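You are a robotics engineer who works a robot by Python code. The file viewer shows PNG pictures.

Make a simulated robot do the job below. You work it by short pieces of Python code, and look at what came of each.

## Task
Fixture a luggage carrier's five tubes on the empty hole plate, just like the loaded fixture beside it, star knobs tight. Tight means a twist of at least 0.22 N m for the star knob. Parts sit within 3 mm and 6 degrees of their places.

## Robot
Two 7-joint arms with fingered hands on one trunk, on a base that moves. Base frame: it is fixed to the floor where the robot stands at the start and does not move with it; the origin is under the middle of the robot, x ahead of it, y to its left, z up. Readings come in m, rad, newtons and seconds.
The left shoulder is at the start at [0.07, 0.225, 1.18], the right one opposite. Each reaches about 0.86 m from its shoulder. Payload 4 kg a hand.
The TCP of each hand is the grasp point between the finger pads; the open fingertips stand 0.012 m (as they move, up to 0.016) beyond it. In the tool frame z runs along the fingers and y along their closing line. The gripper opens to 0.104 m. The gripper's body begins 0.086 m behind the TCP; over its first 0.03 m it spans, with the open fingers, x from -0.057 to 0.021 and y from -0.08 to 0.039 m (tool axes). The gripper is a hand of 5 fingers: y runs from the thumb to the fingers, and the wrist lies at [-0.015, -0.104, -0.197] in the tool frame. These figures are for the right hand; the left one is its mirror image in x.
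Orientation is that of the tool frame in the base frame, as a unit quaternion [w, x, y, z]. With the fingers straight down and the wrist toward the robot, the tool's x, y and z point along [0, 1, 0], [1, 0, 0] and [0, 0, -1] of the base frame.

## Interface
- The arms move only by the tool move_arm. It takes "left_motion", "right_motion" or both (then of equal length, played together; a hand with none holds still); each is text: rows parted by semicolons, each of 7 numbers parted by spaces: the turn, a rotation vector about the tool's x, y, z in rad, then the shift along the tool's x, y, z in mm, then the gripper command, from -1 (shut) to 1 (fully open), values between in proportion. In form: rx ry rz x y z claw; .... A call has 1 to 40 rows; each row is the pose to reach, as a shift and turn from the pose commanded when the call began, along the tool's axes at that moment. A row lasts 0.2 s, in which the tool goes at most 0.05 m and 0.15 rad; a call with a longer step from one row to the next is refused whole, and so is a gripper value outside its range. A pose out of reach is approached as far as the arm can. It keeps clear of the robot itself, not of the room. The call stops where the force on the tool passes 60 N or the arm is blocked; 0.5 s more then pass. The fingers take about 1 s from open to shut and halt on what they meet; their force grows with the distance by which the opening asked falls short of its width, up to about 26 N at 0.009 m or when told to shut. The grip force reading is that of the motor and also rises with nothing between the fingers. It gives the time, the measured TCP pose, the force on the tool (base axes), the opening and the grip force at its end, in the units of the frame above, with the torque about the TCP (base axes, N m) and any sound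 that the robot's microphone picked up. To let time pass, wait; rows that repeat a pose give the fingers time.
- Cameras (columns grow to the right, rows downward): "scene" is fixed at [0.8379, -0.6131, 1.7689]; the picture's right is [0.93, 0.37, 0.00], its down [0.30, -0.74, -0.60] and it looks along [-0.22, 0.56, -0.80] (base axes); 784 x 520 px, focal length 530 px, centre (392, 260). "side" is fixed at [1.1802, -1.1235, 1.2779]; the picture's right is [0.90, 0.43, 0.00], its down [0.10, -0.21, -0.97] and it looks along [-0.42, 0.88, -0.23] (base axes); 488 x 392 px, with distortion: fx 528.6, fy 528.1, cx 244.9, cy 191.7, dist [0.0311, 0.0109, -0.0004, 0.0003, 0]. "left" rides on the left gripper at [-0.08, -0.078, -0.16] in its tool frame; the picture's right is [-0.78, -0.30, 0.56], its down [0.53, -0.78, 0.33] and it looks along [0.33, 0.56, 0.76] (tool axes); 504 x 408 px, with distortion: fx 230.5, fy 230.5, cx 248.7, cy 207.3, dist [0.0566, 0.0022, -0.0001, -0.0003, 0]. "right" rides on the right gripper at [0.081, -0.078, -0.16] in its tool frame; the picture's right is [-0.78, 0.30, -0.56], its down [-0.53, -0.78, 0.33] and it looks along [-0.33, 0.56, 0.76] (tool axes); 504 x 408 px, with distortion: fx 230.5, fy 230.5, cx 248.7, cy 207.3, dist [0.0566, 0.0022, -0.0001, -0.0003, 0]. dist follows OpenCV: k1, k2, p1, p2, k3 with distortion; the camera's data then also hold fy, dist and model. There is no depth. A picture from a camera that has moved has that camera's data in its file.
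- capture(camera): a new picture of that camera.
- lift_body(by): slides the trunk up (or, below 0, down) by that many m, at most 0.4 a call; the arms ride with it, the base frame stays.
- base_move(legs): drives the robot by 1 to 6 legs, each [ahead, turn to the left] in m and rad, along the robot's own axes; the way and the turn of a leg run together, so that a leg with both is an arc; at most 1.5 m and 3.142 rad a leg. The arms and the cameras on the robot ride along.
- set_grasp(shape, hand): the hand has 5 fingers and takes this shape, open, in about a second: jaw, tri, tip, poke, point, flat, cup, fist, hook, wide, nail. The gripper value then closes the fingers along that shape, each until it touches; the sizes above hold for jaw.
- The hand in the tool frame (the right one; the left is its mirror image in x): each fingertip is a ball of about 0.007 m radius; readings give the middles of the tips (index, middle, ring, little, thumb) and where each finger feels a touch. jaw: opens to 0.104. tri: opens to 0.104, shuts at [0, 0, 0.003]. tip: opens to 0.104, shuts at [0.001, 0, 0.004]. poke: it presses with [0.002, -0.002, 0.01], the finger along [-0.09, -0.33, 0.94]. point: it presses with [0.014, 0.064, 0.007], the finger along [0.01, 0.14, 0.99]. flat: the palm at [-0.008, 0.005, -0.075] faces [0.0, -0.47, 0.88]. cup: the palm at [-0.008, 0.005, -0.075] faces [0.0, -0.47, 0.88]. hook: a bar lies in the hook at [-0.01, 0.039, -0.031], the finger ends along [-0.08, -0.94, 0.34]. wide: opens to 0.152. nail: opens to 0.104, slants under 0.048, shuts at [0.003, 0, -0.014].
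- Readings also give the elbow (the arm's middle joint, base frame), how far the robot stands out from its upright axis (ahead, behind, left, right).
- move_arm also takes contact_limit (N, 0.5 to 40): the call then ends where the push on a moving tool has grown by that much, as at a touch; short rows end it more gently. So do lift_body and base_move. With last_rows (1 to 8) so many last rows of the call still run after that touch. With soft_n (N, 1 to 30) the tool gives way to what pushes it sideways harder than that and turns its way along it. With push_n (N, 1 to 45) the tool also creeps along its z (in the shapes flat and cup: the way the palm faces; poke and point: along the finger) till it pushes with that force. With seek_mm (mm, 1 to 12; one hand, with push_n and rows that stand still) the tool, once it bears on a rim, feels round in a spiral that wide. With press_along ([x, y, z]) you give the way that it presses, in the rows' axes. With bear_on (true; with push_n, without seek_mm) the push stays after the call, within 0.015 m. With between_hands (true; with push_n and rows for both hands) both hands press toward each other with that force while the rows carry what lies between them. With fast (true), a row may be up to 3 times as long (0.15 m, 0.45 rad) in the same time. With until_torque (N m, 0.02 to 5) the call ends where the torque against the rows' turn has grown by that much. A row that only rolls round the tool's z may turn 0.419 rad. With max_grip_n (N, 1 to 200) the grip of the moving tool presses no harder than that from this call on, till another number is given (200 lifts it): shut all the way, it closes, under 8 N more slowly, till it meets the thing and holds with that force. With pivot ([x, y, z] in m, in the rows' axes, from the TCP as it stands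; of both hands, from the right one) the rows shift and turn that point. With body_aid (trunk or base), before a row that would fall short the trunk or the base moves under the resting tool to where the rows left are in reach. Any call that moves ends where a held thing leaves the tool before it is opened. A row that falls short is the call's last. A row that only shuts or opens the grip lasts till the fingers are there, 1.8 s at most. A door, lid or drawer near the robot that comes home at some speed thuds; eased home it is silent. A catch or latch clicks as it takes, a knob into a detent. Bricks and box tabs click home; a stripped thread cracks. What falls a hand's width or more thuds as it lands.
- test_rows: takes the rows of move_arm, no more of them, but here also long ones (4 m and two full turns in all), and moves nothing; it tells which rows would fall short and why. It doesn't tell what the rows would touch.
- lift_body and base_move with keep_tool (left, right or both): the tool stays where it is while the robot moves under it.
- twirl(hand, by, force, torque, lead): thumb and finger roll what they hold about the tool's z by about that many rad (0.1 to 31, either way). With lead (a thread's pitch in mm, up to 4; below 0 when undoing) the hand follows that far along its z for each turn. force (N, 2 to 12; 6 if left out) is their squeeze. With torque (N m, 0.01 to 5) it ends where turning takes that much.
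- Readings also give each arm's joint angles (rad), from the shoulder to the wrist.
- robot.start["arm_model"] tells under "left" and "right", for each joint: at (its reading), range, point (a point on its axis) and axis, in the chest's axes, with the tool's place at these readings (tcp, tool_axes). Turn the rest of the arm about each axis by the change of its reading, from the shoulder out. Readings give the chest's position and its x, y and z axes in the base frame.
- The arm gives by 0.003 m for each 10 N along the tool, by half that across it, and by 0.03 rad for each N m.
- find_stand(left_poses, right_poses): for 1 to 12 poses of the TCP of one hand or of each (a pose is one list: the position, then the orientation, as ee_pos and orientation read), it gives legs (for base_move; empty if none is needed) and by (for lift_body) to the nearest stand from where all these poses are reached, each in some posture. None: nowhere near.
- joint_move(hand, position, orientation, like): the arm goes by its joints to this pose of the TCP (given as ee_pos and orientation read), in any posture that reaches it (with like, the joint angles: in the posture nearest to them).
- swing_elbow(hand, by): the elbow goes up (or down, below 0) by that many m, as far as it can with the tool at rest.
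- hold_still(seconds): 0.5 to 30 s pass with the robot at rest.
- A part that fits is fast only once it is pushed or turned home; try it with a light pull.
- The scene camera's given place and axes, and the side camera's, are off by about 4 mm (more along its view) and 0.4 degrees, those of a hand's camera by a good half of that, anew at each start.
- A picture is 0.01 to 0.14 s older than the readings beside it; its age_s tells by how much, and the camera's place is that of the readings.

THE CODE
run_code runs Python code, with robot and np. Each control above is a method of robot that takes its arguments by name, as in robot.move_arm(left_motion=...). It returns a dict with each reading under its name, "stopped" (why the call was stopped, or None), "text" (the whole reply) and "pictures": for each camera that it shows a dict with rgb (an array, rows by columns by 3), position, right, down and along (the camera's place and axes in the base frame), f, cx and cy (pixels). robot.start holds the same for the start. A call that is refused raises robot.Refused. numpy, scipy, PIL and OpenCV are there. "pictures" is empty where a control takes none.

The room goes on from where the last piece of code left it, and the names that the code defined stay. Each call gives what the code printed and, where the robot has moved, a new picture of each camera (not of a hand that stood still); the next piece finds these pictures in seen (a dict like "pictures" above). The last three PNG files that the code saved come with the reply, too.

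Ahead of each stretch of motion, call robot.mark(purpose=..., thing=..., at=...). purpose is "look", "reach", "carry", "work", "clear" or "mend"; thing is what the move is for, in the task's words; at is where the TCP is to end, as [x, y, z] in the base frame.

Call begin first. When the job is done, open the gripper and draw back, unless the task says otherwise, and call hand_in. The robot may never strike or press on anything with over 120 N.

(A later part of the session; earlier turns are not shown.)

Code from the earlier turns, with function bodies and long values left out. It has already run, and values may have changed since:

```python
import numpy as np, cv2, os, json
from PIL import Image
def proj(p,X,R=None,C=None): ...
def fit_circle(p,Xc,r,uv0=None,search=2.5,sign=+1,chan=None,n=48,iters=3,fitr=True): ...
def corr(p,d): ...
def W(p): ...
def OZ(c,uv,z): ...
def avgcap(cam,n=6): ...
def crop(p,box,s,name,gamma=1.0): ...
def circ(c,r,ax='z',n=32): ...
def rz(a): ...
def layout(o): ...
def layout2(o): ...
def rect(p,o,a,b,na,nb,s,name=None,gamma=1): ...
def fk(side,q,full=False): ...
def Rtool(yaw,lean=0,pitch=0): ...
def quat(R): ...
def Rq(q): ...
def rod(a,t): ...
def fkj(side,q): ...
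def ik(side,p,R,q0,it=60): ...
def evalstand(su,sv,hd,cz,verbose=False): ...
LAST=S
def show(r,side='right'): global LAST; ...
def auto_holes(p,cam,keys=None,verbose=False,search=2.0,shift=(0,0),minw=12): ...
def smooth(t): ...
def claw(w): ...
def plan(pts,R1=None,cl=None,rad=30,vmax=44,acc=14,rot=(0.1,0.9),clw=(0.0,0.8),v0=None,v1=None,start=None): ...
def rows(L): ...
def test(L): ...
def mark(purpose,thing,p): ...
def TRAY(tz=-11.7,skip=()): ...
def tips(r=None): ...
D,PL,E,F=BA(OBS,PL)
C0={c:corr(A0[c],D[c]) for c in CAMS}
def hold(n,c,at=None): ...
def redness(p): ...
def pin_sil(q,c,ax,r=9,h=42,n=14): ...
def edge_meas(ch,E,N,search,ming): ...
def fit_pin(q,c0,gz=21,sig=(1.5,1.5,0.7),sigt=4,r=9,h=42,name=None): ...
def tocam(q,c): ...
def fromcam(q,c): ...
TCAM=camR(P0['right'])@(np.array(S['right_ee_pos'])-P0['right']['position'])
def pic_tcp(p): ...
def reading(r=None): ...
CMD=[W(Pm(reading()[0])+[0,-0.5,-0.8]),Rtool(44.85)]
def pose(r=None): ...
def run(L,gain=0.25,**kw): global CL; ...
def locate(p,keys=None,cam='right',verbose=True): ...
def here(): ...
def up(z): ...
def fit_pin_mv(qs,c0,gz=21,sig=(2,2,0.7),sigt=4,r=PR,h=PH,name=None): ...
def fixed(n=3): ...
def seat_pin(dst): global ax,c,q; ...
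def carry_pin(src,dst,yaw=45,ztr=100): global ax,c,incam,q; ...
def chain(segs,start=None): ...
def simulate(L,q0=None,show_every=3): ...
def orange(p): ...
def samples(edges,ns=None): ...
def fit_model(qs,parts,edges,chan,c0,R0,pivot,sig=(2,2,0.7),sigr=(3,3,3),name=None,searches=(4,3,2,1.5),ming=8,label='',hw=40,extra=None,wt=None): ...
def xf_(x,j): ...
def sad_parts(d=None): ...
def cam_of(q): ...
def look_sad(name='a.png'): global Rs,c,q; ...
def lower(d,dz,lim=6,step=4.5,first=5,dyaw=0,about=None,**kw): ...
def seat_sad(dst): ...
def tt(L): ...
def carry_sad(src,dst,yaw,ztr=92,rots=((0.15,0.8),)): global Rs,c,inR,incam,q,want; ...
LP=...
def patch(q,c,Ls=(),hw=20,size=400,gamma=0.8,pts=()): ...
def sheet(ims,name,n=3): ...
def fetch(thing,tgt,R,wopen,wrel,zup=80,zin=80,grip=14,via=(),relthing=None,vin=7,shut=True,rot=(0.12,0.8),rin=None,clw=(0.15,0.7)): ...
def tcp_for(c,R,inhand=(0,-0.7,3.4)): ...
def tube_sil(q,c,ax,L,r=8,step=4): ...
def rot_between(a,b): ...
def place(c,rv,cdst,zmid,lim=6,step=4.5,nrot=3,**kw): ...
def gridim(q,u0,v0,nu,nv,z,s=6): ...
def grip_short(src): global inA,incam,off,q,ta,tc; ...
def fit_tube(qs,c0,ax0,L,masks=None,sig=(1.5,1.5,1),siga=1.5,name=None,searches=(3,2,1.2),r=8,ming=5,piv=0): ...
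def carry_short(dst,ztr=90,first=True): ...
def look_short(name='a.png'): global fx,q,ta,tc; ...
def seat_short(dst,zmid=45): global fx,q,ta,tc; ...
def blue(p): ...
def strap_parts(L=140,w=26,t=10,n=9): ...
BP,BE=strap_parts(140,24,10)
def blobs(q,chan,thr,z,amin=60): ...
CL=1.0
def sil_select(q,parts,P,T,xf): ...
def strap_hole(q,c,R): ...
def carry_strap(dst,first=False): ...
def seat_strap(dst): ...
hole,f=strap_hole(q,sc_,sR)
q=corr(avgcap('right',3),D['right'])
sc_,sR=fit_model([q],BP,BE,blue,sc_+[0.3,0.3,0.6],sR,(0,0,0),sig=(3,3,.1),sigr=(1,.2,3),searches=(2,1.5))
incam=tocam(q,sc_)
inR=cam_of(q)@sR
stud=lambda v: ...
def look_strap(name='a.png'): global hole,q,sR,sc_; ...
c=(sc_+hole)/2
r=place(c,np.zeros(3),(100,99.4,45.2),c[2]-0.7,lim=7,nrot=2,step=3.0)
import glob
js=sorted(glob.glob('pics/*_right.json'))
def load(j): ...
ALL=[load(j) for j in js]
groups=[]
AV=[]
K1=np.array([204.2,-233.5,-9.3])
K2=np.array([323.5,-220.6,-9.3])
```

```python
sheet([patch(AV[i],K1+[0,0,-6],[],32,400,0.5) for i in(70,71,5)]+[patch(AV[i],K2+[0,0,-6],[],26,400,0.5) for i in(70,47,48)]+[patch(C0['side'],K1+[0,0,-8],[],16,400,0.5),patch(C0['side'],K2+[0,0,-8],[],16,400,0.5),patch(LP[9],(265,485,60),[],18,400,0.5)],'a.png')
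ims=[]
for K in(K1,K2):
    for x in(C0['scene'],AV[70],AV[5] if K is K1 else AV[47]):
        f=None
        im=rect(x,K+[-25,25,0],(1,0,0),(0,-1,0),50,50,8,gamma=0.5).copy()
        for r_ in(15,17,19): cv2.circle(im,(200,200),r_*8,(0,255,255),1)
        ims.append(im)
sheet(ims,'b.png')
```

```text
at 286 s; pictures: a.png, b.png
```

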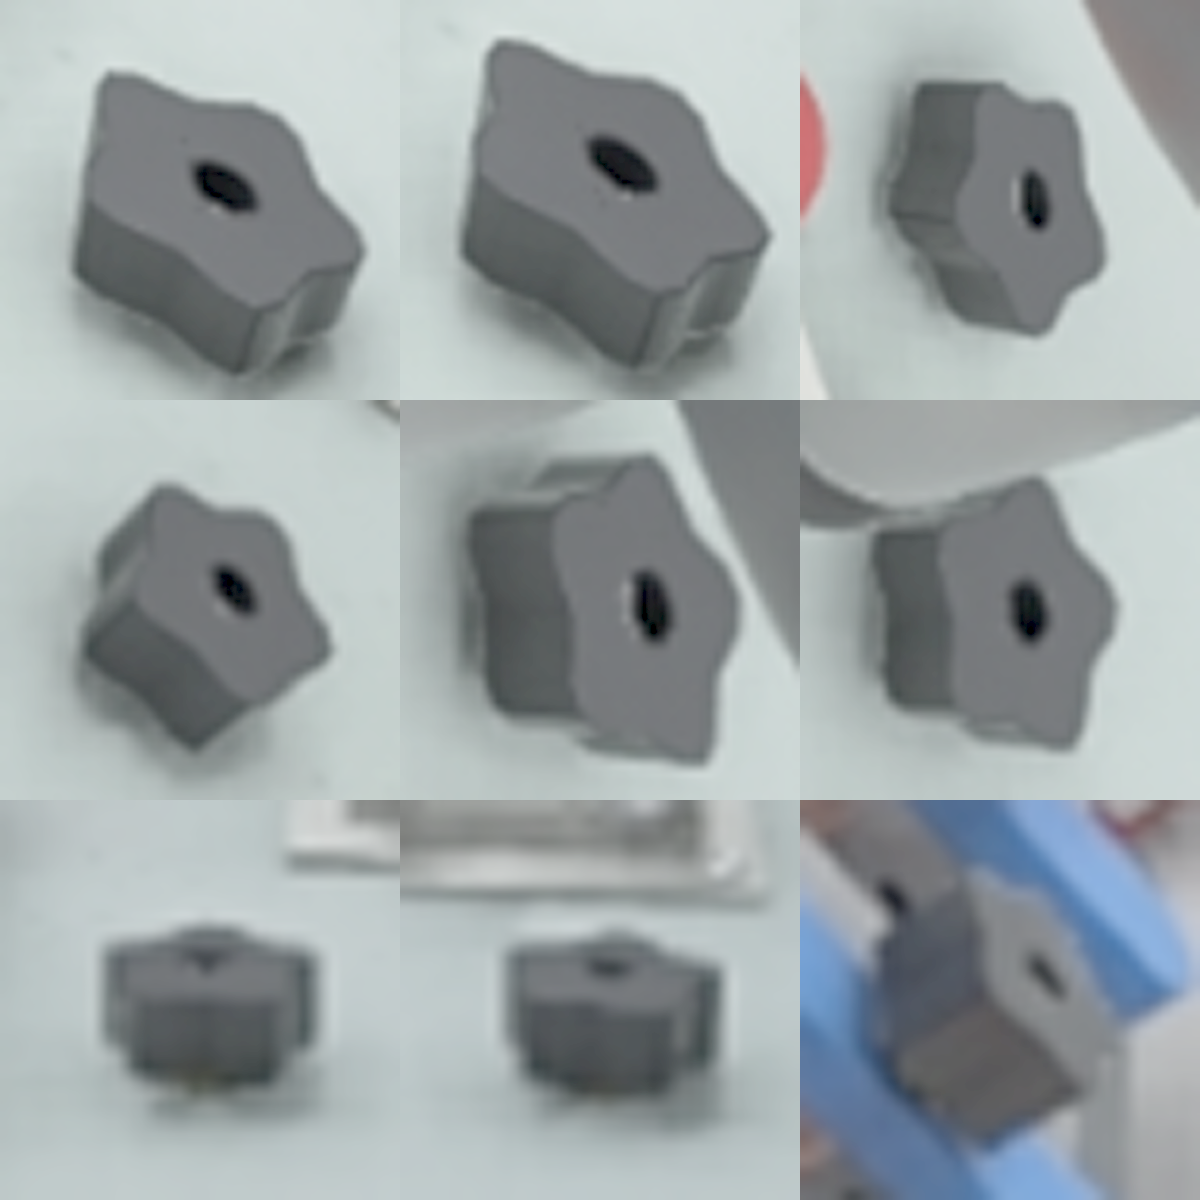

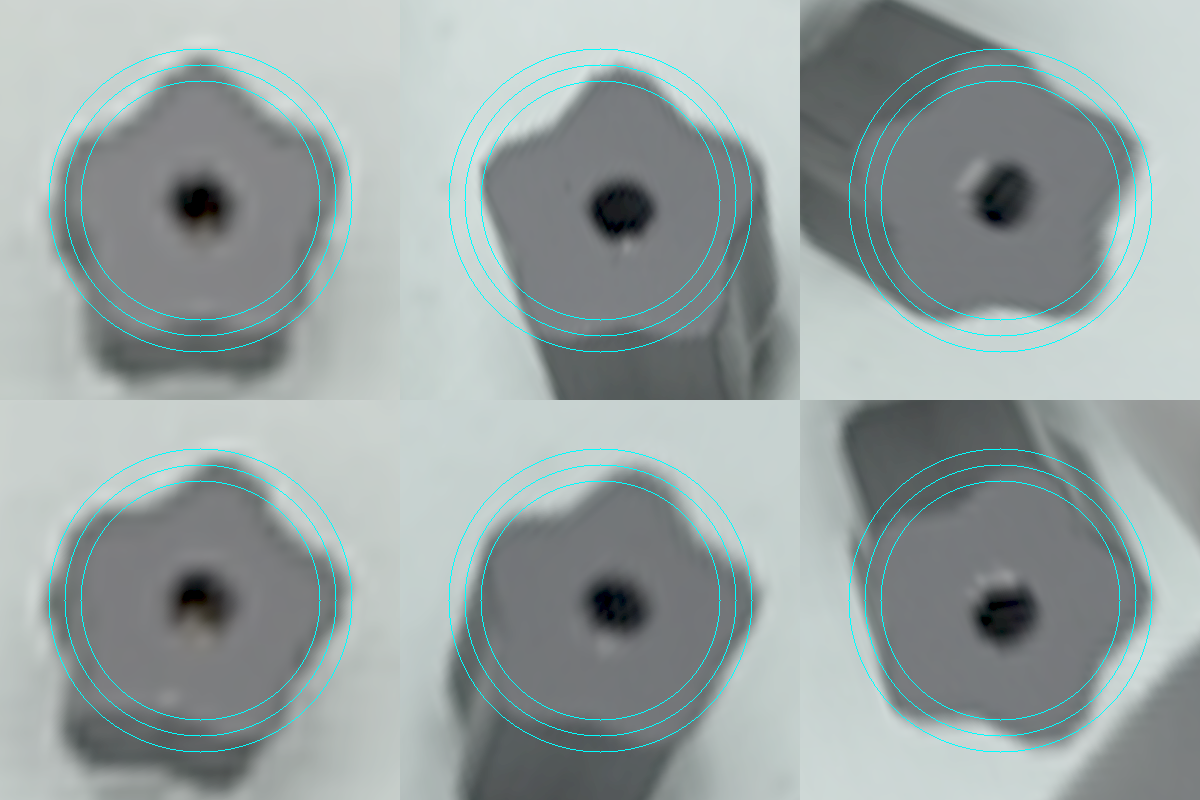

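```python
def knob_lines(c,ang,R=np.eye(3),h=14):
    a=np.linspace(0,2*np.pi,61); r_=16.1+2.1*np.cos(5*(a-np.radians(ang))); o=np.c_[r_*np.cos(a),r_*np.sin(a),0*a]
    return [l@R.T+np.array(c) for l in(o,o-[0,0,h],circ((0,0,0),3.9))]
def knob_hole(q,c,search=3):
    f=fit_circle(q,W(c),0.0039,search=search); return OZ(q,f[0],c[2])[0],f
fx=fixed(4)
for K in(K1,K2): print(knob_hole(fx[0],K,1.2))
fetch('star knob on the bench',(323.5,-220.6,10),79,43,34,relthing='blue strap',zup=88,zin=70,grip=12,rin=45,shut=False)
q=corr(avgcap('right',3),D['right']); fx=fixed(4)
kc,f=knob_hole(q,K2+[1.5,0,0],4); d=kc-pic_tcp(q)+[2.0,-1.2,0]; print(kc,f,d)
sheet([patch(q,kc,knob_lines(kc,79),40,600,0.6,pts=[tips()[k] for k in(0,1,4)]),patch(fx[0],(100,150,46),[],50,600)],'a.png',2)
for v in(100,200): fit_model([fx[0]],BP,BE,blue,(100,v,46),np.eye(3),(0,0,0),sig=(1,1,1),sigr=(.3,.3,3),searches=(1.5,)*3)
```

```text
(array([ 204.3, -234.1,   -9.3]), (array([445.6621, 376.234 ]), np.float64(0.00032639688837868275), np.float64(0.09789316576982654), np.float64(44.982744015895086)))
(array([ 323.6, -220.6,   -9.3]), (array([511.48  , 370.6213]), np.float64(0.04443733710270223), np.float64(0.0988078929430658), np.float64(39.602939252785276)))
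t 287.2 stop: None | P [ 99.8 101.5  47.9] yaw 90.1 z-axis [-0.  -0.1] | F [-0.4 -0.3 -0.2] M [-0.02  0.02  0.02] | open 0.0337 grip 0.1 | q [0.935, 0.773, -1.152, 2.053, 1.208, -1.08, -0.087]
   read-cmd [ 0.8  0.4 -0.1] [ 0.1  -0.01 -0.03]
t 290.8 stop: None | P [ 323.4 -220.4    9.5] yaw 79.3 z-axis [-0.1 -0.1] | F [ 0.3 -0.3 -0.1] M [ 0.01 -0.   -0.02] | open 0.0418 grip 0.0 | q [0.822, 1.117, -0.887, 1.185, 1.899, -1.176, -1.225]
   read-cmd [-0.1  0.2 -0.5] [ 0.1   0.12 -0.3 ]
   touch None [[0.009, 0.0279, 0.0039], [-0.0092, 0.0296, 0.0034], [-0.0248, -0.0068, -0.0553], [-0.0365, -0.0082, -0.0617], [0.0006, -0.0288, 0.0031]]
[ 325.  -220.    -9.3] (array([231.7518, 253.2892]), np.float64(0.38697778712457864), np.float64(0.07820371134193047), np.float64(25.225658792715624)) [  1.0384   0.8258 -21.3799]
   fit  [100.2 106.4  39. ] tilt [-0. -0.] yaw 1.3 n [138] bias [0.03]
   fit  [ 99.7 200.9  46.2] tilt [-0. -0.] yaw -0.6 n [102] bias [-0.15]
at 291 s; pictures: scene, right, side, a.png
```

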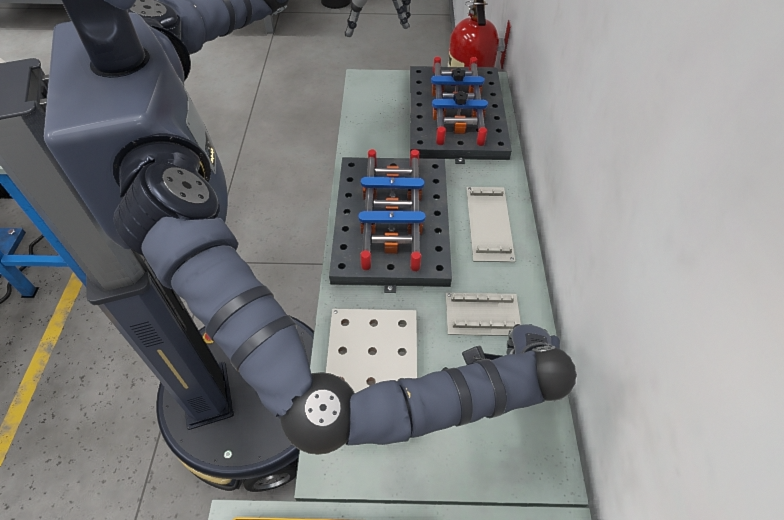

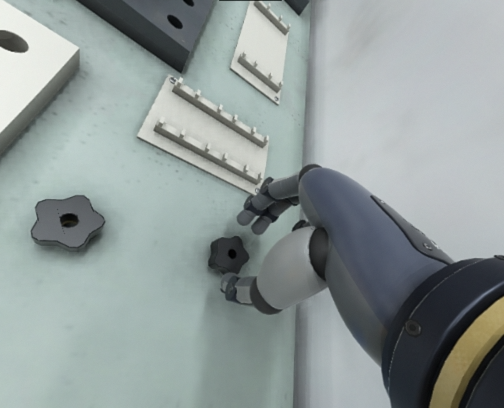

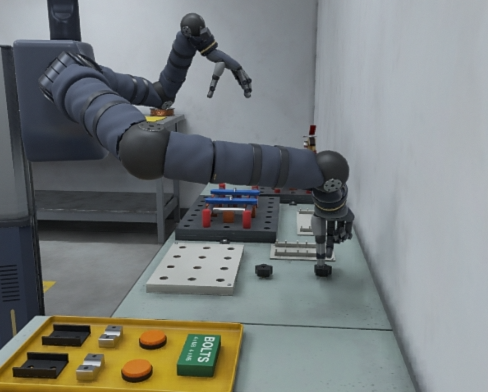

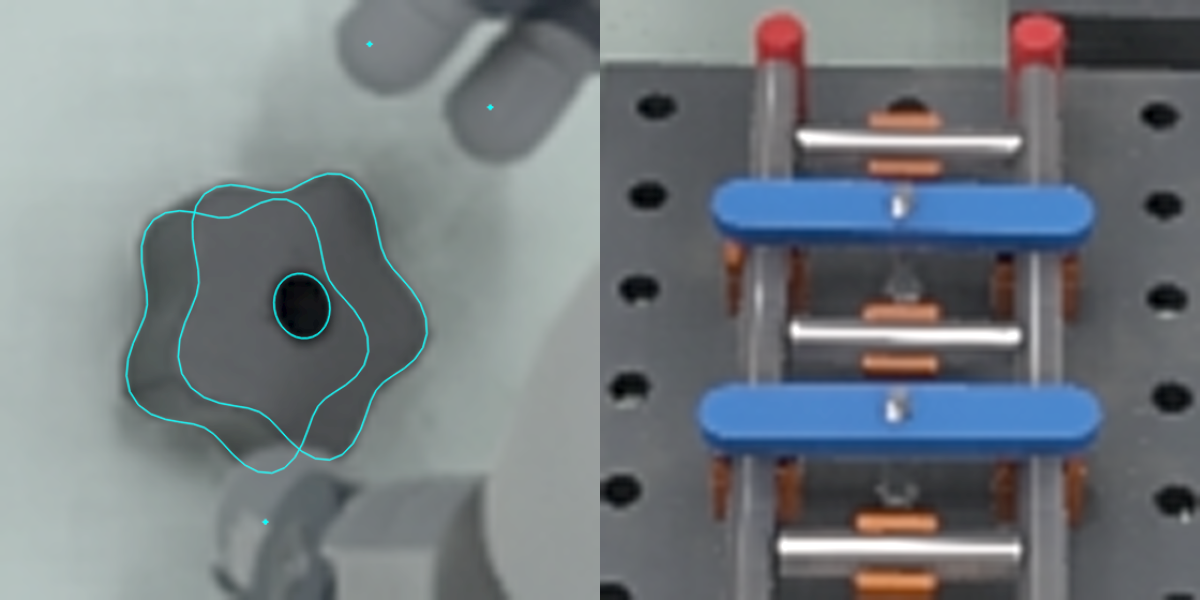

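```python
print(CL, here(), K1,K2,kc,d)
```

```text
-0.17307692307692313 [ 323.4883 -220.5712    9.9203] [ 204.2 -233.5   -9.3] [ 323.5 -220.6   -9.3] [ 325.  -220.    -9.3] [  1.0384   0.8258 -21.3799]
at 291 s; pictures: none, as the robot has not moved
```

```python
q=avgcap('right',4)
sc,sd=fixed(3)
Image.fromarray(q['rgb']).resize((1008,816),Image.BICUBIC).save('a.png')
Image.fromarray(sc['rgb']).resize((1568,1040),Image.BICUBIC).save('b.png')
show(LAST)
print(LAST['right_fingertips'])
print(tips())
```

```text
t 290.8 stop: None | P [ 323.4 -220.4    9.5] yaw 79.3 z-axis [-0.1 -0.1] | F [ 0.3 -0.3 -0.1] M [ 0.01 -0.   -0.02] | open 0.0418 grip 0.0 | q [0.822, 1.117, -0.887, 1.185, 1.899, -1.176, -1.225]
[[0.009, 0.0279, 0.0039], [-0.0092, 0.0296, 0.0034], [-0.0248, -0.0068, -0.0553], [-0.0365, -0.0082, -0.0617], [0.0006, -0.0288, 0.0031]]
[array([ 319.7478, -191.328 ,    5.5376]), array([ 337.9483, -193.0352,    5.9951]), array([ 346.6653, -231.6169,   64.7273]), array([ 357.9178, -235.1555,   71.1045]), array([ 317.4791, -248.6007,    6.4226])]
at 291 s; pictures: a.png, b.png
```

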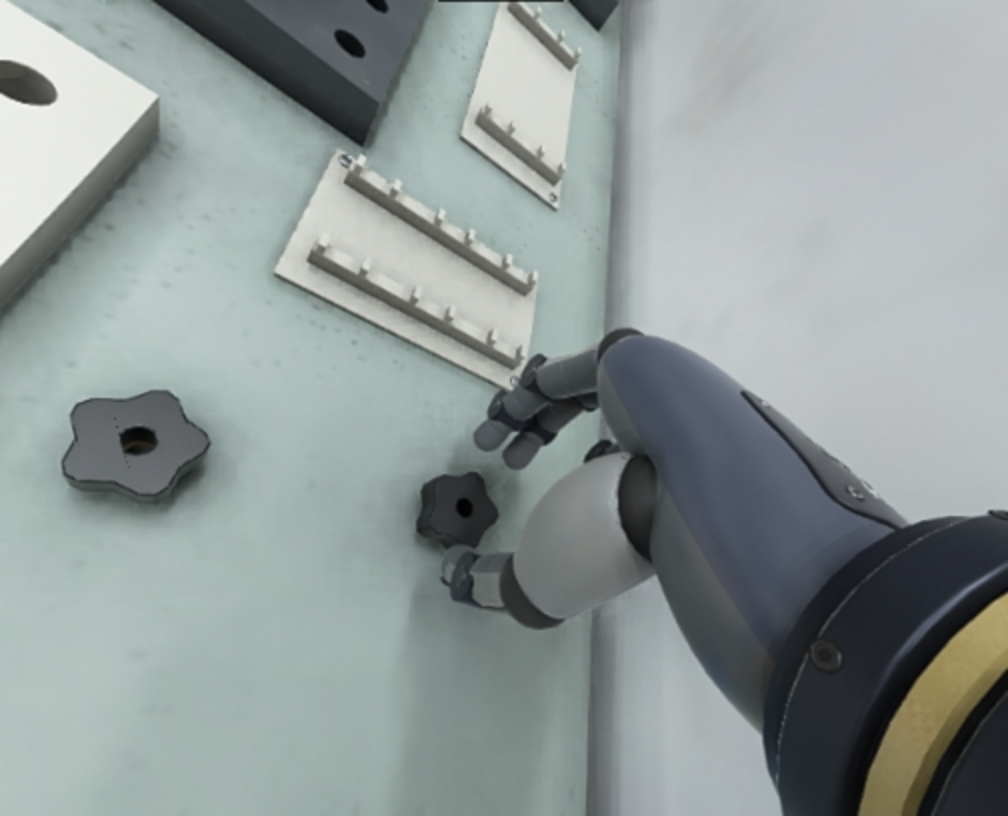

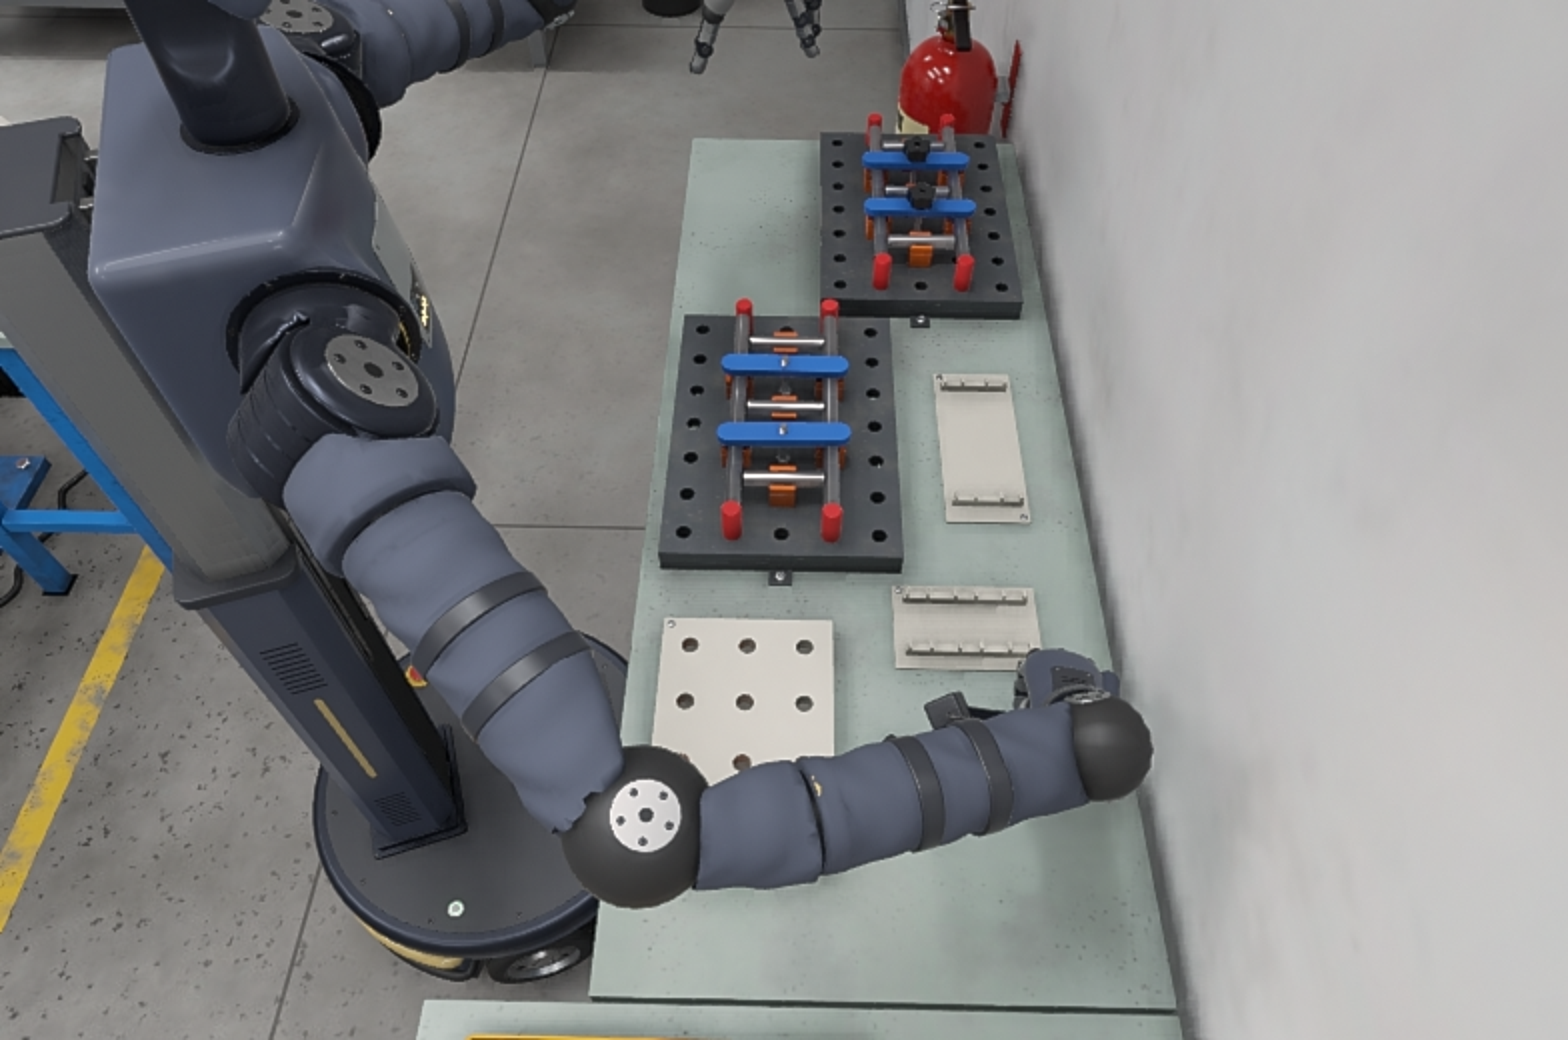

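```python
tgt=(324.3,-220.3,-12.3)
mark('reach','star knob',tgt)
L=plan([tgt],vmax=12,acc=7,v1=4)
L+=hold(1,L[-1][2],L[-1])+hold(3,-1,L[-1])
print(len(L),tt(L))
r=run(L,max_grip_n=12,gain=0.15); print(r.get('right_touch'),r['right_fingertips'])
q=avgcap('right',3)
c=(325,-220,-9.3)
q0=corr(q,D['right'])
sheet([patch(q0,c,knob_lines(c,79),hw=40,size=640),patch(q0,c,(),hw=40,size=640)],'a.png',2)
```

```text
9 every row is in reach
t 293.7 stop: None | P [ 323.4 -220.3  -12.6] yaw 79.3 z-axis [-0.1 -0.1] | F [0.9 0.6 0.2] M [-0.   -0.03  0.04] | open 0.0273 grip 12.2 | q [0.826, 1.101, -0.942, 1.148, 1.929, -1.134, -1.267]
   read-cmd [-0.9  0.  -0.3] [ 0.09  0.11 -0.26]
[[0.009, 0.0165, 0.004], [-0.0062, 0.0161, 0.0041], None, None, [0.0016, -0.0163, 0.0029]] [[0.0086, 0.0216, 0.0046], [-0.0095, 0.0199, 0.0041], [-0.025, -0.0075, -0.0629], [-0.0358, -0.0073, -0.0683], [-0.0007, -0.0213, 0.0024]]
at 294 s; pictures: scene, right, side, a.png
```

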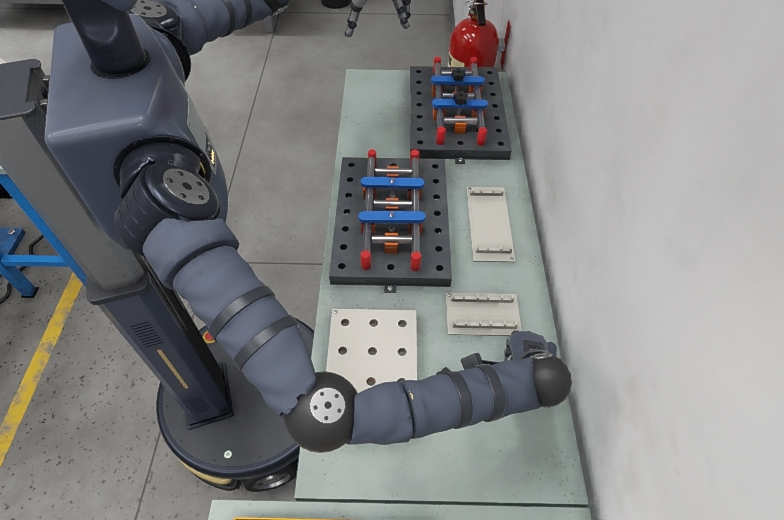

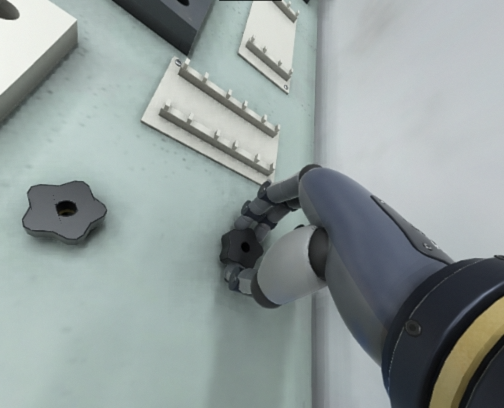

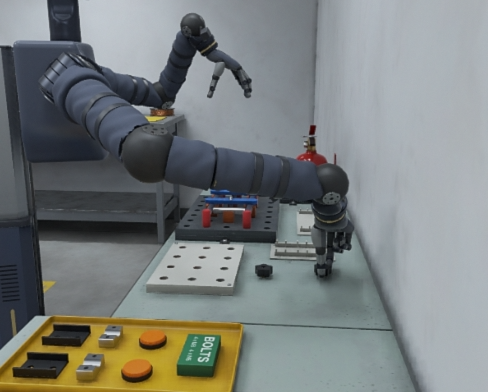

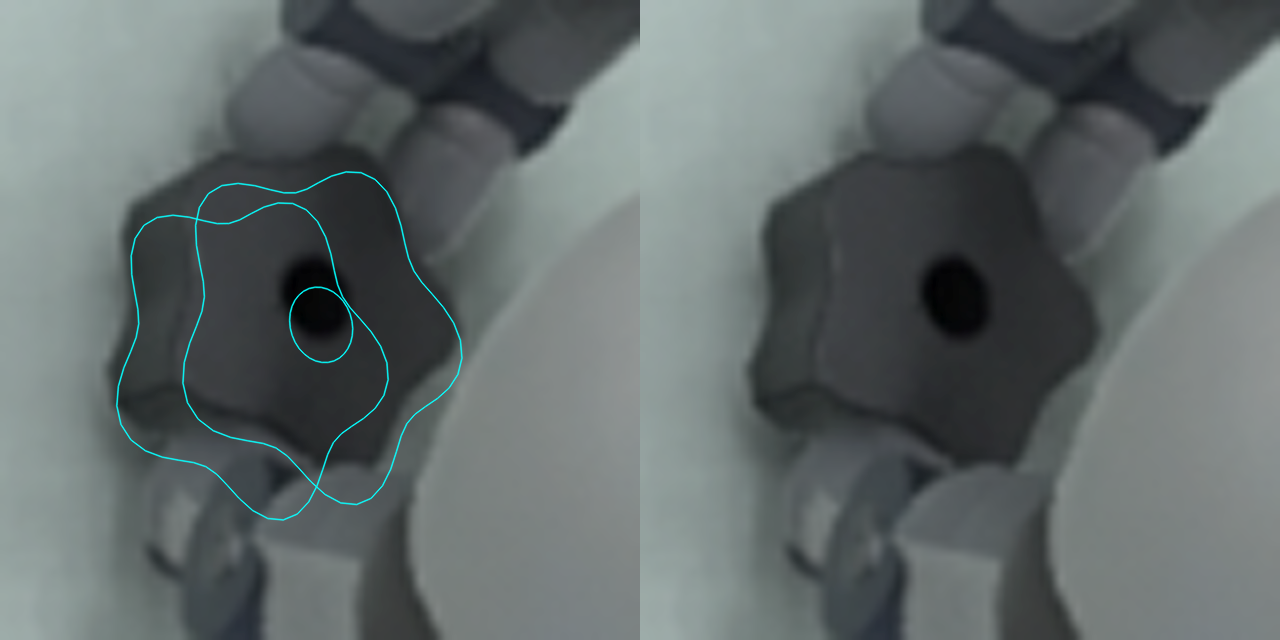

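```python
print(D['right'],TCAM)
ql=locate(q)
for qq in (q,q0,ql):
    h,f=knob_hole(qq,(324,-217.5,-9.3),search=4); print(h,pic_tcp(qq).round(1),f)
    h,f=knob_hole(qq,K1,search=5); print('K1',h,f)
print([t.round(1) for t in tips()])
```

```text
[ 0.002   0.0013 -0.0018 -0.      0.0008 -0.0006] [-0.003   0.0368  0.1932]
few holes 0
[ 321.5 -216.5   -9.3] [ 324.5 -218.7  -13.2] (array([245.009 , 246.6764]), np.float64(0.4149686264554057), np.float64(0.108079395819802), np.float64(17.429037421284626))
K1 [ 204.  -231.2   -9.3] (array([ 65.9763, 208.1465]), np.float64(1.3653698504034644), np.float64(0.2179909374328589), np.float64(45.58754364029046))
[ 323.8 -217.4   -9.3] [ 325.7 -220.4  -11.2] (array([245.026 , 246.6819]), np.float64(0.441011901166468), np.float64(0.06589105381091823), np.float64(17.512359403316182))
K1 [ 204.9 -232.2   -9.3] (array([ 66.0381, 208.1264]), np.float64(1.476934234353078), np.float64(0.2603139201475433), np.float64(45.817432480411895))
[ 323.8 -217.4   -9.3] [ 325.7 -220.4  -11.2] (array([245.026 , 246.6819]), np.float64(0.441011901166468), np.float64(0.06589105381091823), np.float64(17.512359403316182))
K1 [ 204.9 -232.2   -9.3] (array([ 66.0381, 208.1264]), np.float64(1.476934234353078), np.float64(0.2603139201475433), np.float64(45.817432480411895))
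[array([ 318.9, -197.5,  -17.3]), array([ 336.4, -202.5,  -16.8]), array([ 346.7, -232.2,   50.2]), array([ 357.4, -234. ,   55.6]), array([ 320.1, -241.3,  -15. ])]
at 294 s; pictures: none, as the robot has not moved
```

```python
KH=tocam(q0,(323.8,-217.4,-9.3)); KAX=cam_of(q0)@np.array([0,0,1.])
def turn_rows(p,y0,y1,cl,step=20,dz=0):
    n=int(np.ceil(abs(y1-y0)/step)); 
    return [(W((p[0],p[1],p[2]+dz*k/n)),Rtool(y0+(y1-y0)*k/n),cl) for k in range(1,n+1)]
for y0 in (80,100,120,140):
    L=plan([up(115),(100,200,115),(100,200,77)],Rtool(y0),rad=[70,25])
    print(y0,len(L),tt(L))
    for y1 in (20,-10,-40,-70):
        print('    ',y1,tt(L+turn_rows((100,200,70),y0,y1,CL,step=23))[:200])
print(robot.start['arm_model']['right'])
```

```text
80 17 every row is in reach
     20 every row is in reach
     -10 every row is in reach
     -40 every row is in reach
     -70 every row is in reach
100 17 every row is in reach
     20 every row is in reach
     -10 every row is in reach
     -40 every row is in reach
     -70 every row is in reach
120 17 every row is in reach
     20 every row is in reach
     -10 every row is in reach
     -40 every row is in reach
     -70 every row is in reach
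140 17 every row is in reach
     20 every row is in reach
     -10 every row is in reach
     -40 every row is in reach
     -70 every row is in reach
{'at': [1.27549, 0.97756, -0.6929, 2.27504, 1.21824, -1.8881, 1.0191], 'range': [[-1.15192, 2.96706], [-0.40143, 2.56563], [-2.56563, 2.56563], [0.03491, 2.51327], [-2.86234, 2.86234], [-2.00713, 2.00713], [-3.00197, 3.00197]], 'point': [[0.0698, -0.155, 0.0001], [0.0698, -0.225, 0.0001], [0.1227, -0.3071, -0.016], [0.2609, -0.4914, -0.0419], [0.2994, -0.4192, 0.0176], [0.3437, -0.2487, 0.1333], [0.3768, -0.2487, 0.0894]], 'axis': [[0.0, -1.0, 0.0], [-0.2908, 0.0, -0.9568], [0.5349, -0.8291, -0.1626], [-0.4246, -0.4301, 0.7967], [0.2103, 0.809, 0.5488], [0.6799, -0.5245, 0.5125], [0.6018, -0.0003, -0.7986]], 'slides': [False, False, False, False, False, False, False], 'tcp': [0.4482, -0.2337, -0.064], 'tool_axes': [[0.0005, 1.0, 0.0], [1.0, -0.0005, 0.0], [0.0, 0.0, -1.0]]}
at 294 s; pictures: scene, side
```

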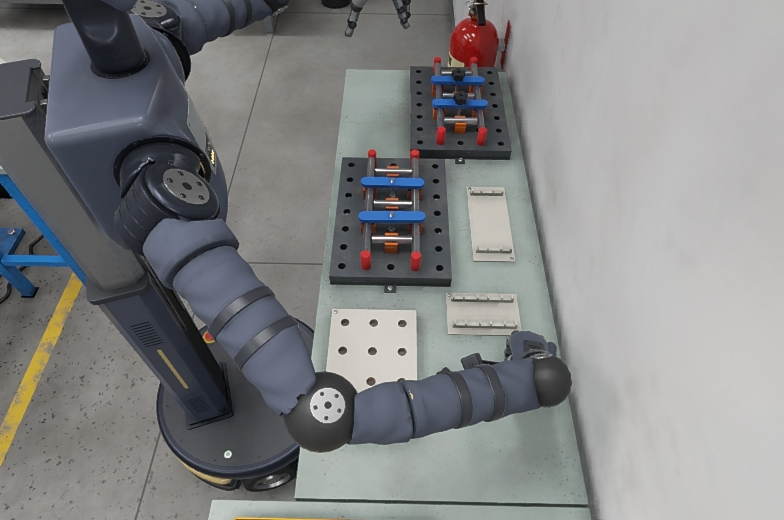

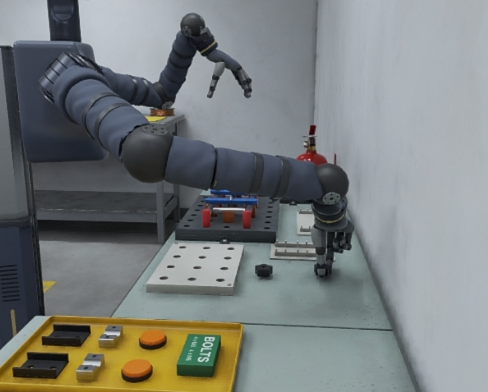

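```python
tgt=(100.8,198.3,77)
L=plan([up(115),(tgt[0],tgt[1],115),tgt],Rtool(110),rad=[80,25],v0=9,v1=8,rot=(0.15,0.85))
print(len(L),tt(L))
mark('carry','star knob',(tgt[0],tgt[1],70))
r=run(L); print(r.get('right_touch'))
q=avgcap('right',4); ql=locate(q)
c=fromcam(ql,KH); print('knob top pred',c.round(1))
h,f=knob_hole(ql,c); print(h,f)
ax=cam_of(ql).T@KAX; print('axis',np.degrees(ax[:2]).round(1))
sc,sd=fixed(3); qL=locate(avgcap('left',3),cam='left')
Ls=knob_lines(c,110)+stud(200)
sheet([patch(ql,c,Ls,hw=50,size=600),patch(sc,(100,200,60),Ls,hw=25,size=600),patch(sd,(100,200,60),Ls,hw=20,size=600),patch(qL,(100,200,60),Ls,hw=25,size=600)],'a.png',2)
```

```text
19 every row is in reach
t 297.9 stop: None | P [101.7 198.   77.4] yaw 109.9 z-axis [-0.1 -0.1] | F [-0.9 -0.5  0. ] M [-0.03 -0.05  0.01] | open 0.0277 grip 12.3 | q [1.115, 0.443, -1.201, 1.71, 1.452, -1.187, -0.452]
   read-cmd [ 0.9 -0.3  0.4] [0.07 0.15 0.07]
[[0.0077, 0.017, 0.0039], [-0.0051, 0.0165, 0.0041], None, None, [0.0014, -0.0162, 0.0032]]
   holes 6 rms 0.04 pic tcp [105.5 198.6  77.7] -> [104.9 198.5  77.9]
knob top pred [101.7 200.1  79.8]
[101.8 200.   79.8] (array([245.0086, 246.8482]), np.float64(0.4880785098453333), np.float64(0.14075937411674325), np.float64(15.664663998377781))
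axis [ 0.1 -0.2]
   holes 5 rms 0.05 pic tcp [ 64.4 380.9 305.3] -> [ 64.9 381.1 304.5]
at 298 s; pictures: scene, right, side, a.png
```

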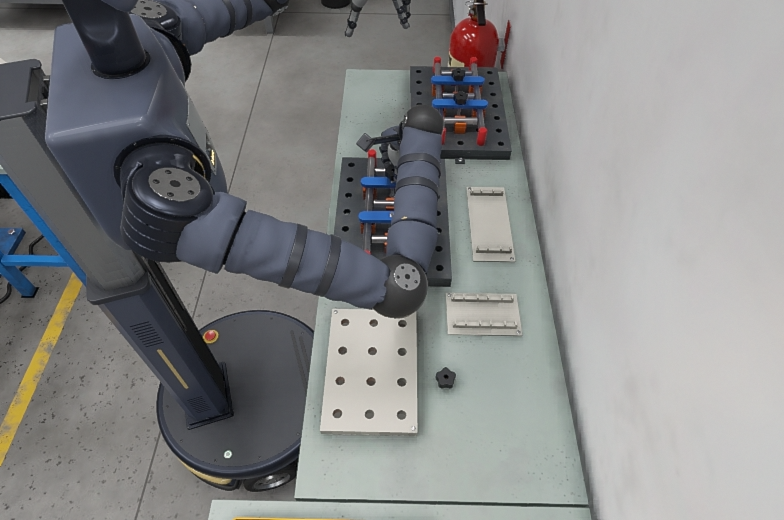

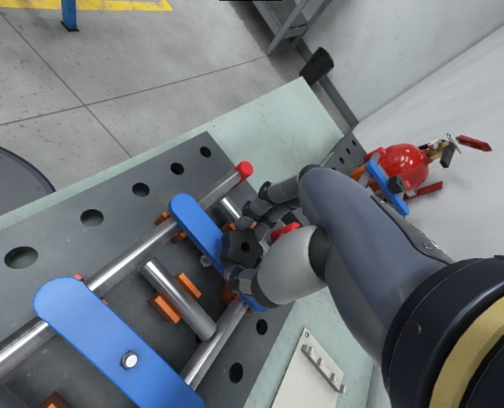

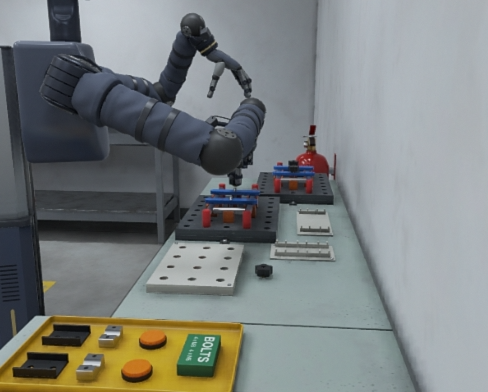

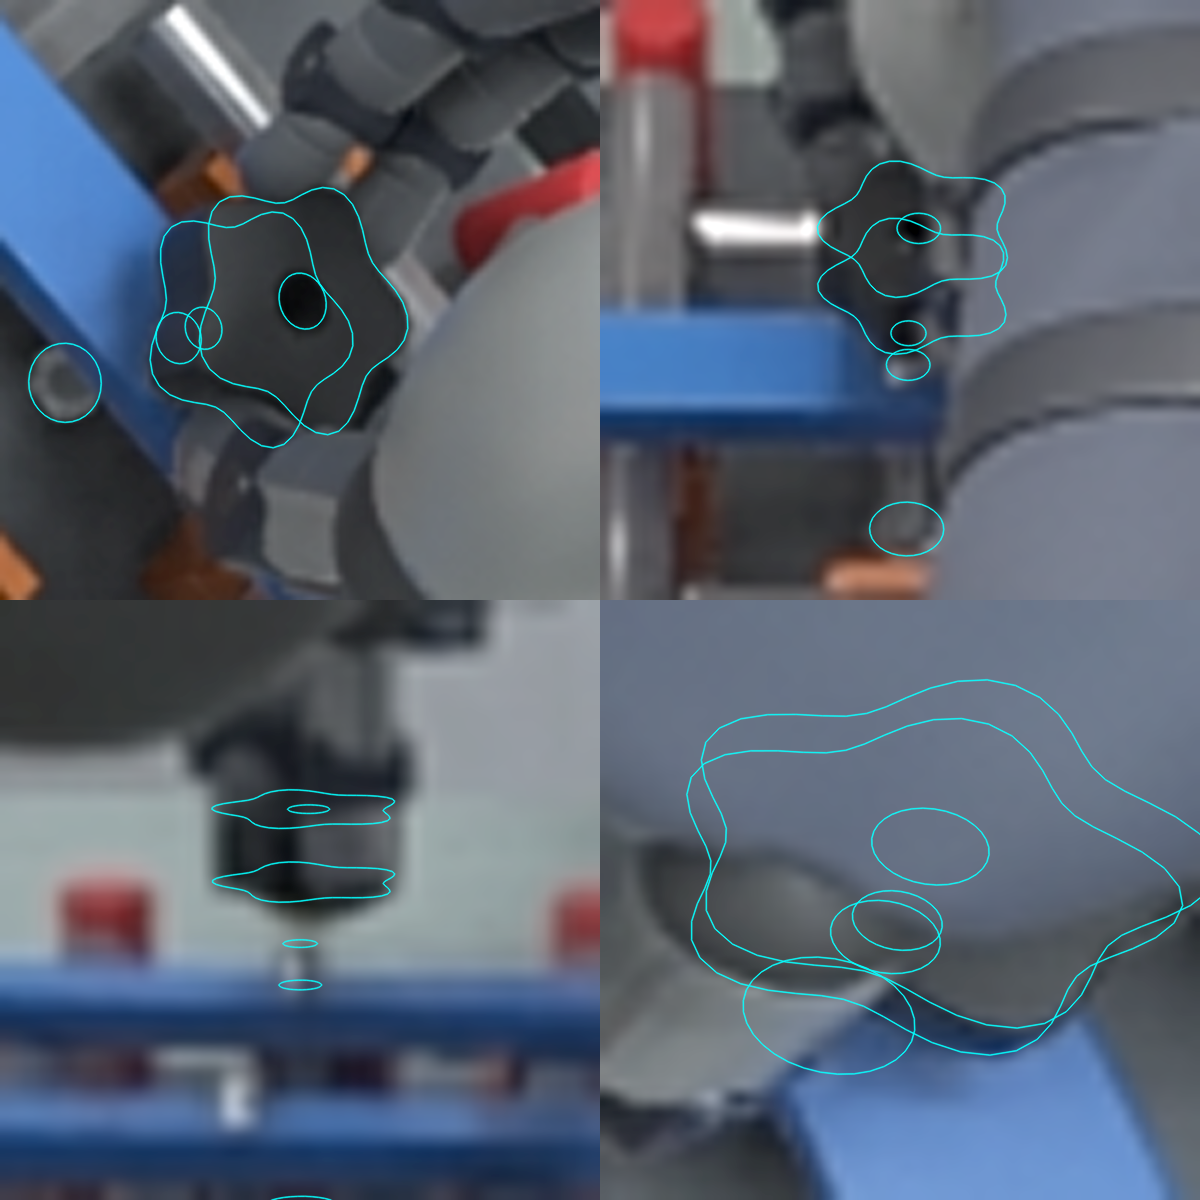

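```python
mark('carry','star knob',(99.2,198.2,68))
r=lower((-1.8,0.0),11,lim=4,step=2,first=3); print(r.get('right_touch'))
q=avgcap('right',4); ql=locate(q)
c=fromcam(ql,KH); print('knob top pred',c.round(1))
h,f=knob_hole(ql,c); print(h,f)
sc,sd=fixed(3)
Ls=knob_lines(c,110)+stud(200)
sheet([patch(ql,c,Ls,hw=50,size=600),patch(sc,(100,200,60),Ls,hw=25,size=600),patch(sd,(100,200,60),Ls,hw=20,size=600),patch(ql,c,(),hw=30,size=600,gamma=0.5)],'a.png',2)
print(r['text'])
```

```text
t 299.9 stop: stopped in row 6 (right hand): the force on the tool changed by as much as was asked; the commanded pose now lies on the row's line, as far along as the tool got | P [ 99.8 200.1  68.4] yaw 109.9 z-axis [-0.1 -0.1] | F [ 0.1 -0.5  1.2] M [-0.04 -0.03  0.02] | open 0.0279 grip 12.2 | q [1.1, 0.442, -1.208, 1.709, 1.438, -1.175, -0.456]
[[0.0079, 0.0154, 0.0041], [-0.0044, 0.0173, 0.0044], None, None, [0.0008, -0.0161, 0.0032]]
   holes 7 rms 0.07 pic tcp [102.1 200.6  69.4] -> [102.9 198.7  69. ]
knob top pred [ 99.7 200.3  71. ]
[100.4 200.3  71. ] (array([245.4965, 247.1782]), np.float64(0.3733563066352982), np.float64(0.2458131446298038), np.float64(10.311723966124159))
clock: 299.9
left_ee_pos: [0.4331, 0.3259, 1.1932]
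left_orientation: [0.0, 0.42, 0.908, -0.001]
left_force: [-0.6, -0.3, -0.5]
left_moment: [0.02, -0.02, -0.01]
left_opening: 0.1037
left_grasp_force: 0.1
left_shape: jaw
left_fingertips: [[-0.0057, 0.0575, 0.0028], [0.0106, 0.0592, 0.0038], [0.0275, 0.0599, 0.0006], [0.0431, 0.0561, -0.0179], [0.0, -0.0593, 0.0025]]
left_joint angles: [1.286, 0.735, -0.654, 2.089, 1.059, -2.007, 0.927]
left_elbow: [0.1472, 0.3874, 1.1797]
right_ee_pos: [0.5299, 0.1748, 0.9579]
right_orientation: [-0.001, -0.346, 0.938, -0.001]
right_force: [0.3, -0.4, 1.2]
right_moment: [-0.03, -0.04, 0.02]
right_opening: 0.0279
right_grasp_force: 12.2
right_shape: tri
right_fingertips: [[0.0082, 0.0208, 0.0041], [-0.0079, 0.0202, 0.0028], [-0.0248, -0.003, -0.0659], [-0.0373, -0.0058, -0.0704], [-0.0007, -0.0213, 0.0024]]
right_touch: [[0.0079, 0.0154, 0.0041], [-0.0044, 0.0173, 0.0044], -, -, [0.0008, -0.0161, 0.0032]]
right_joint angles: [1.1, 0.442, -1.208, 1.709, 1.438, -1.175, -0.456]
right_elbow: [0.676, -0.1968, 1.1019]
right joints allow a turn about the tool's z of: [3.142, -2.618]
trunk travel left (down, up): [-0.732, 0.208]
robot x, y, heading: [0.188, -0.1527, 0.701]
stands out: [0.572, 0.27, 0.515, 0.421]
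chest position: [0.187, -0.151, 1.2376]
chest axes: [[0.7631, 0.6463, -0.0001], [-0.6463, 0.7631, 0.0], [0.0001, 0.0001, 1.0]]
stopped in row 6 (right hand): the force on the tool changed by as much as was asked; the commanded pose now lies on the row's line, as far along as the tool got
at 300 s; pictures: scene, right, side, a.png
```

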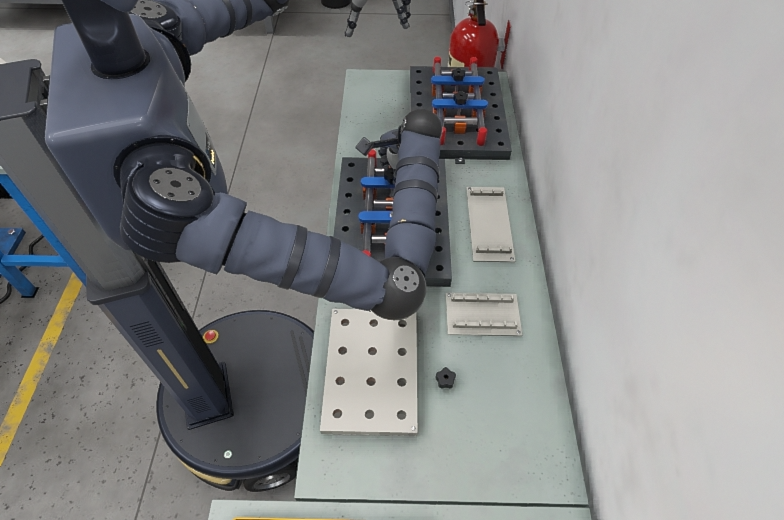

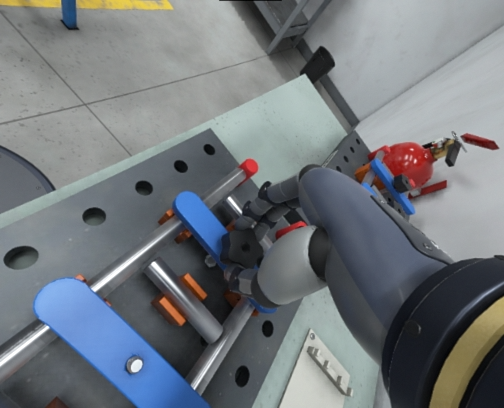

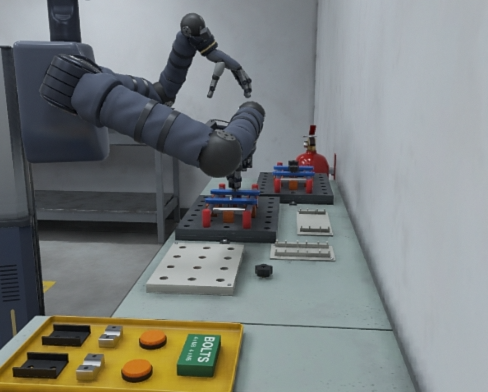

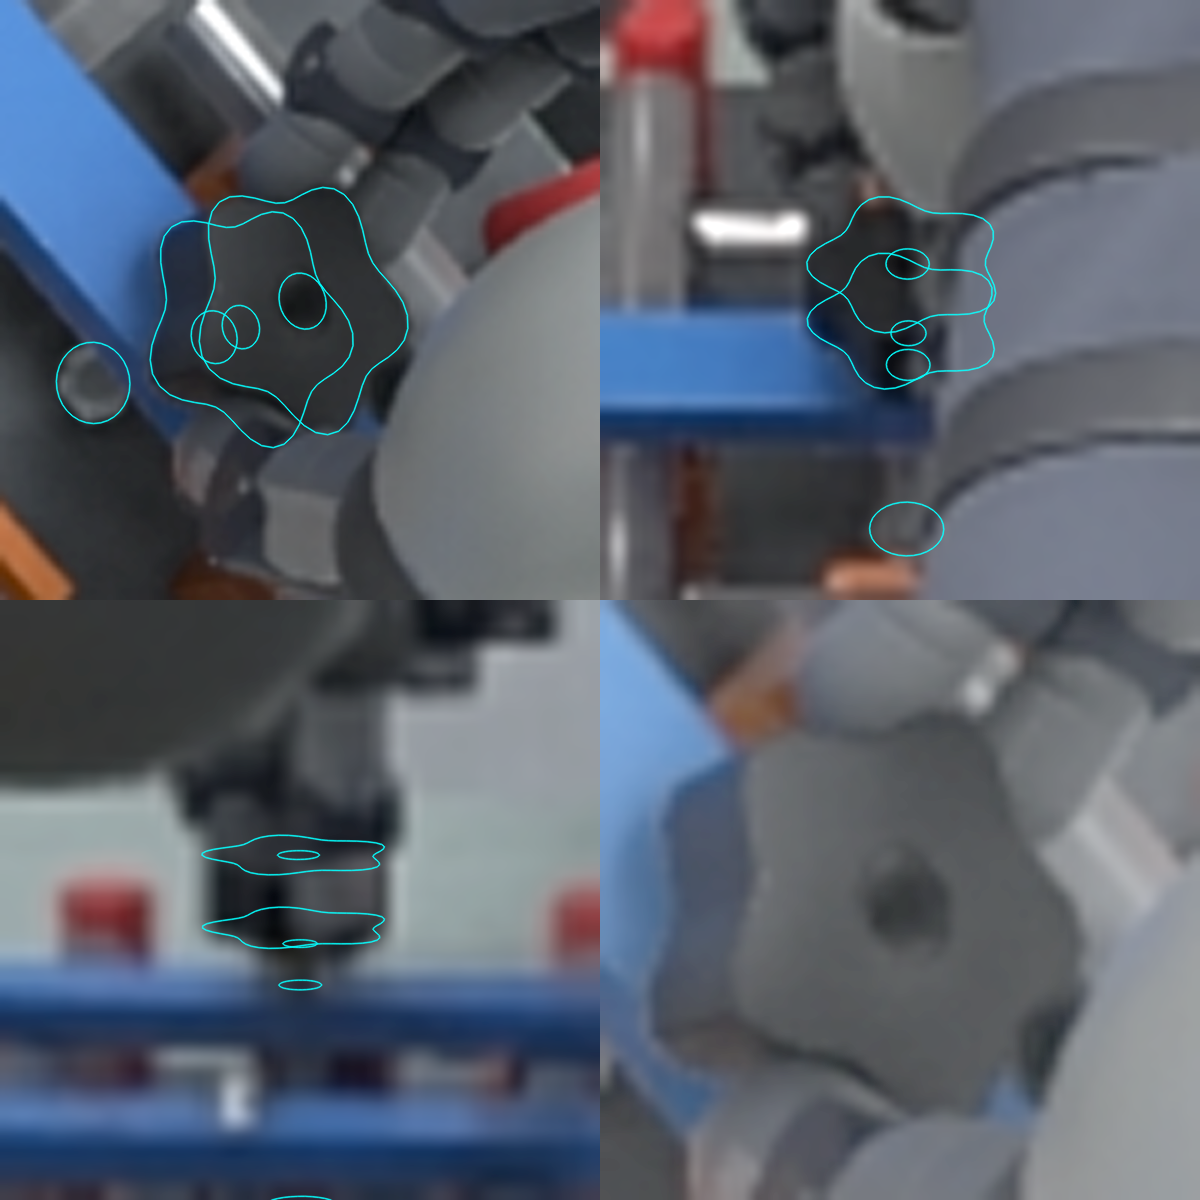

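```python
def wrist(deg,step=20,cl=None,tail=0,**kw):
    """turn clockwise (seen from above) about the knob's axis"""
    global CL
    n=int(np.ceil(abs(deg)/step)); cl=CL if cl is None else cl
    a=[np.radians(deg)*k/n for k in range(1,n+1)]+[np.radians(deg)]*tail
    txt='; '.join(f'0 0 {x:.4f} 0 0 0 {cl:.3f}' for x in a)
    r=robot.move_arm(right_motion=txt,**kw); show(r); CMD[0],CMD[1]=reading(r); CL=cl
    for l in r['text'].split('\n'):
        if any(w in l.lower() for w in('sound','heard','short','click','thud','crack')): print('   !',l)
    return r
mark('work','star knob',(100,200,68))
try:
    r=wrist(120,pivot=[0,0.0013,0],push_n=3,soft_n=5,until_torque=0.15)
except robot.Refused as e:
    print('refused',e)
```

```text
t 301.7 stop: None | P [ 97.7 198.6  67.7] yaw -10.3 z-axis [0.1 0.6] | F [-1.8 -1.5  3.3] M [ 0.03 -0.04  0.05] | open 0.0288 grip 11.7 | q [1.197, 0.113, -1.471, 1.81, 0.63, -2.032, 1.998]
at 302 s; pictures: scene, right, side
```

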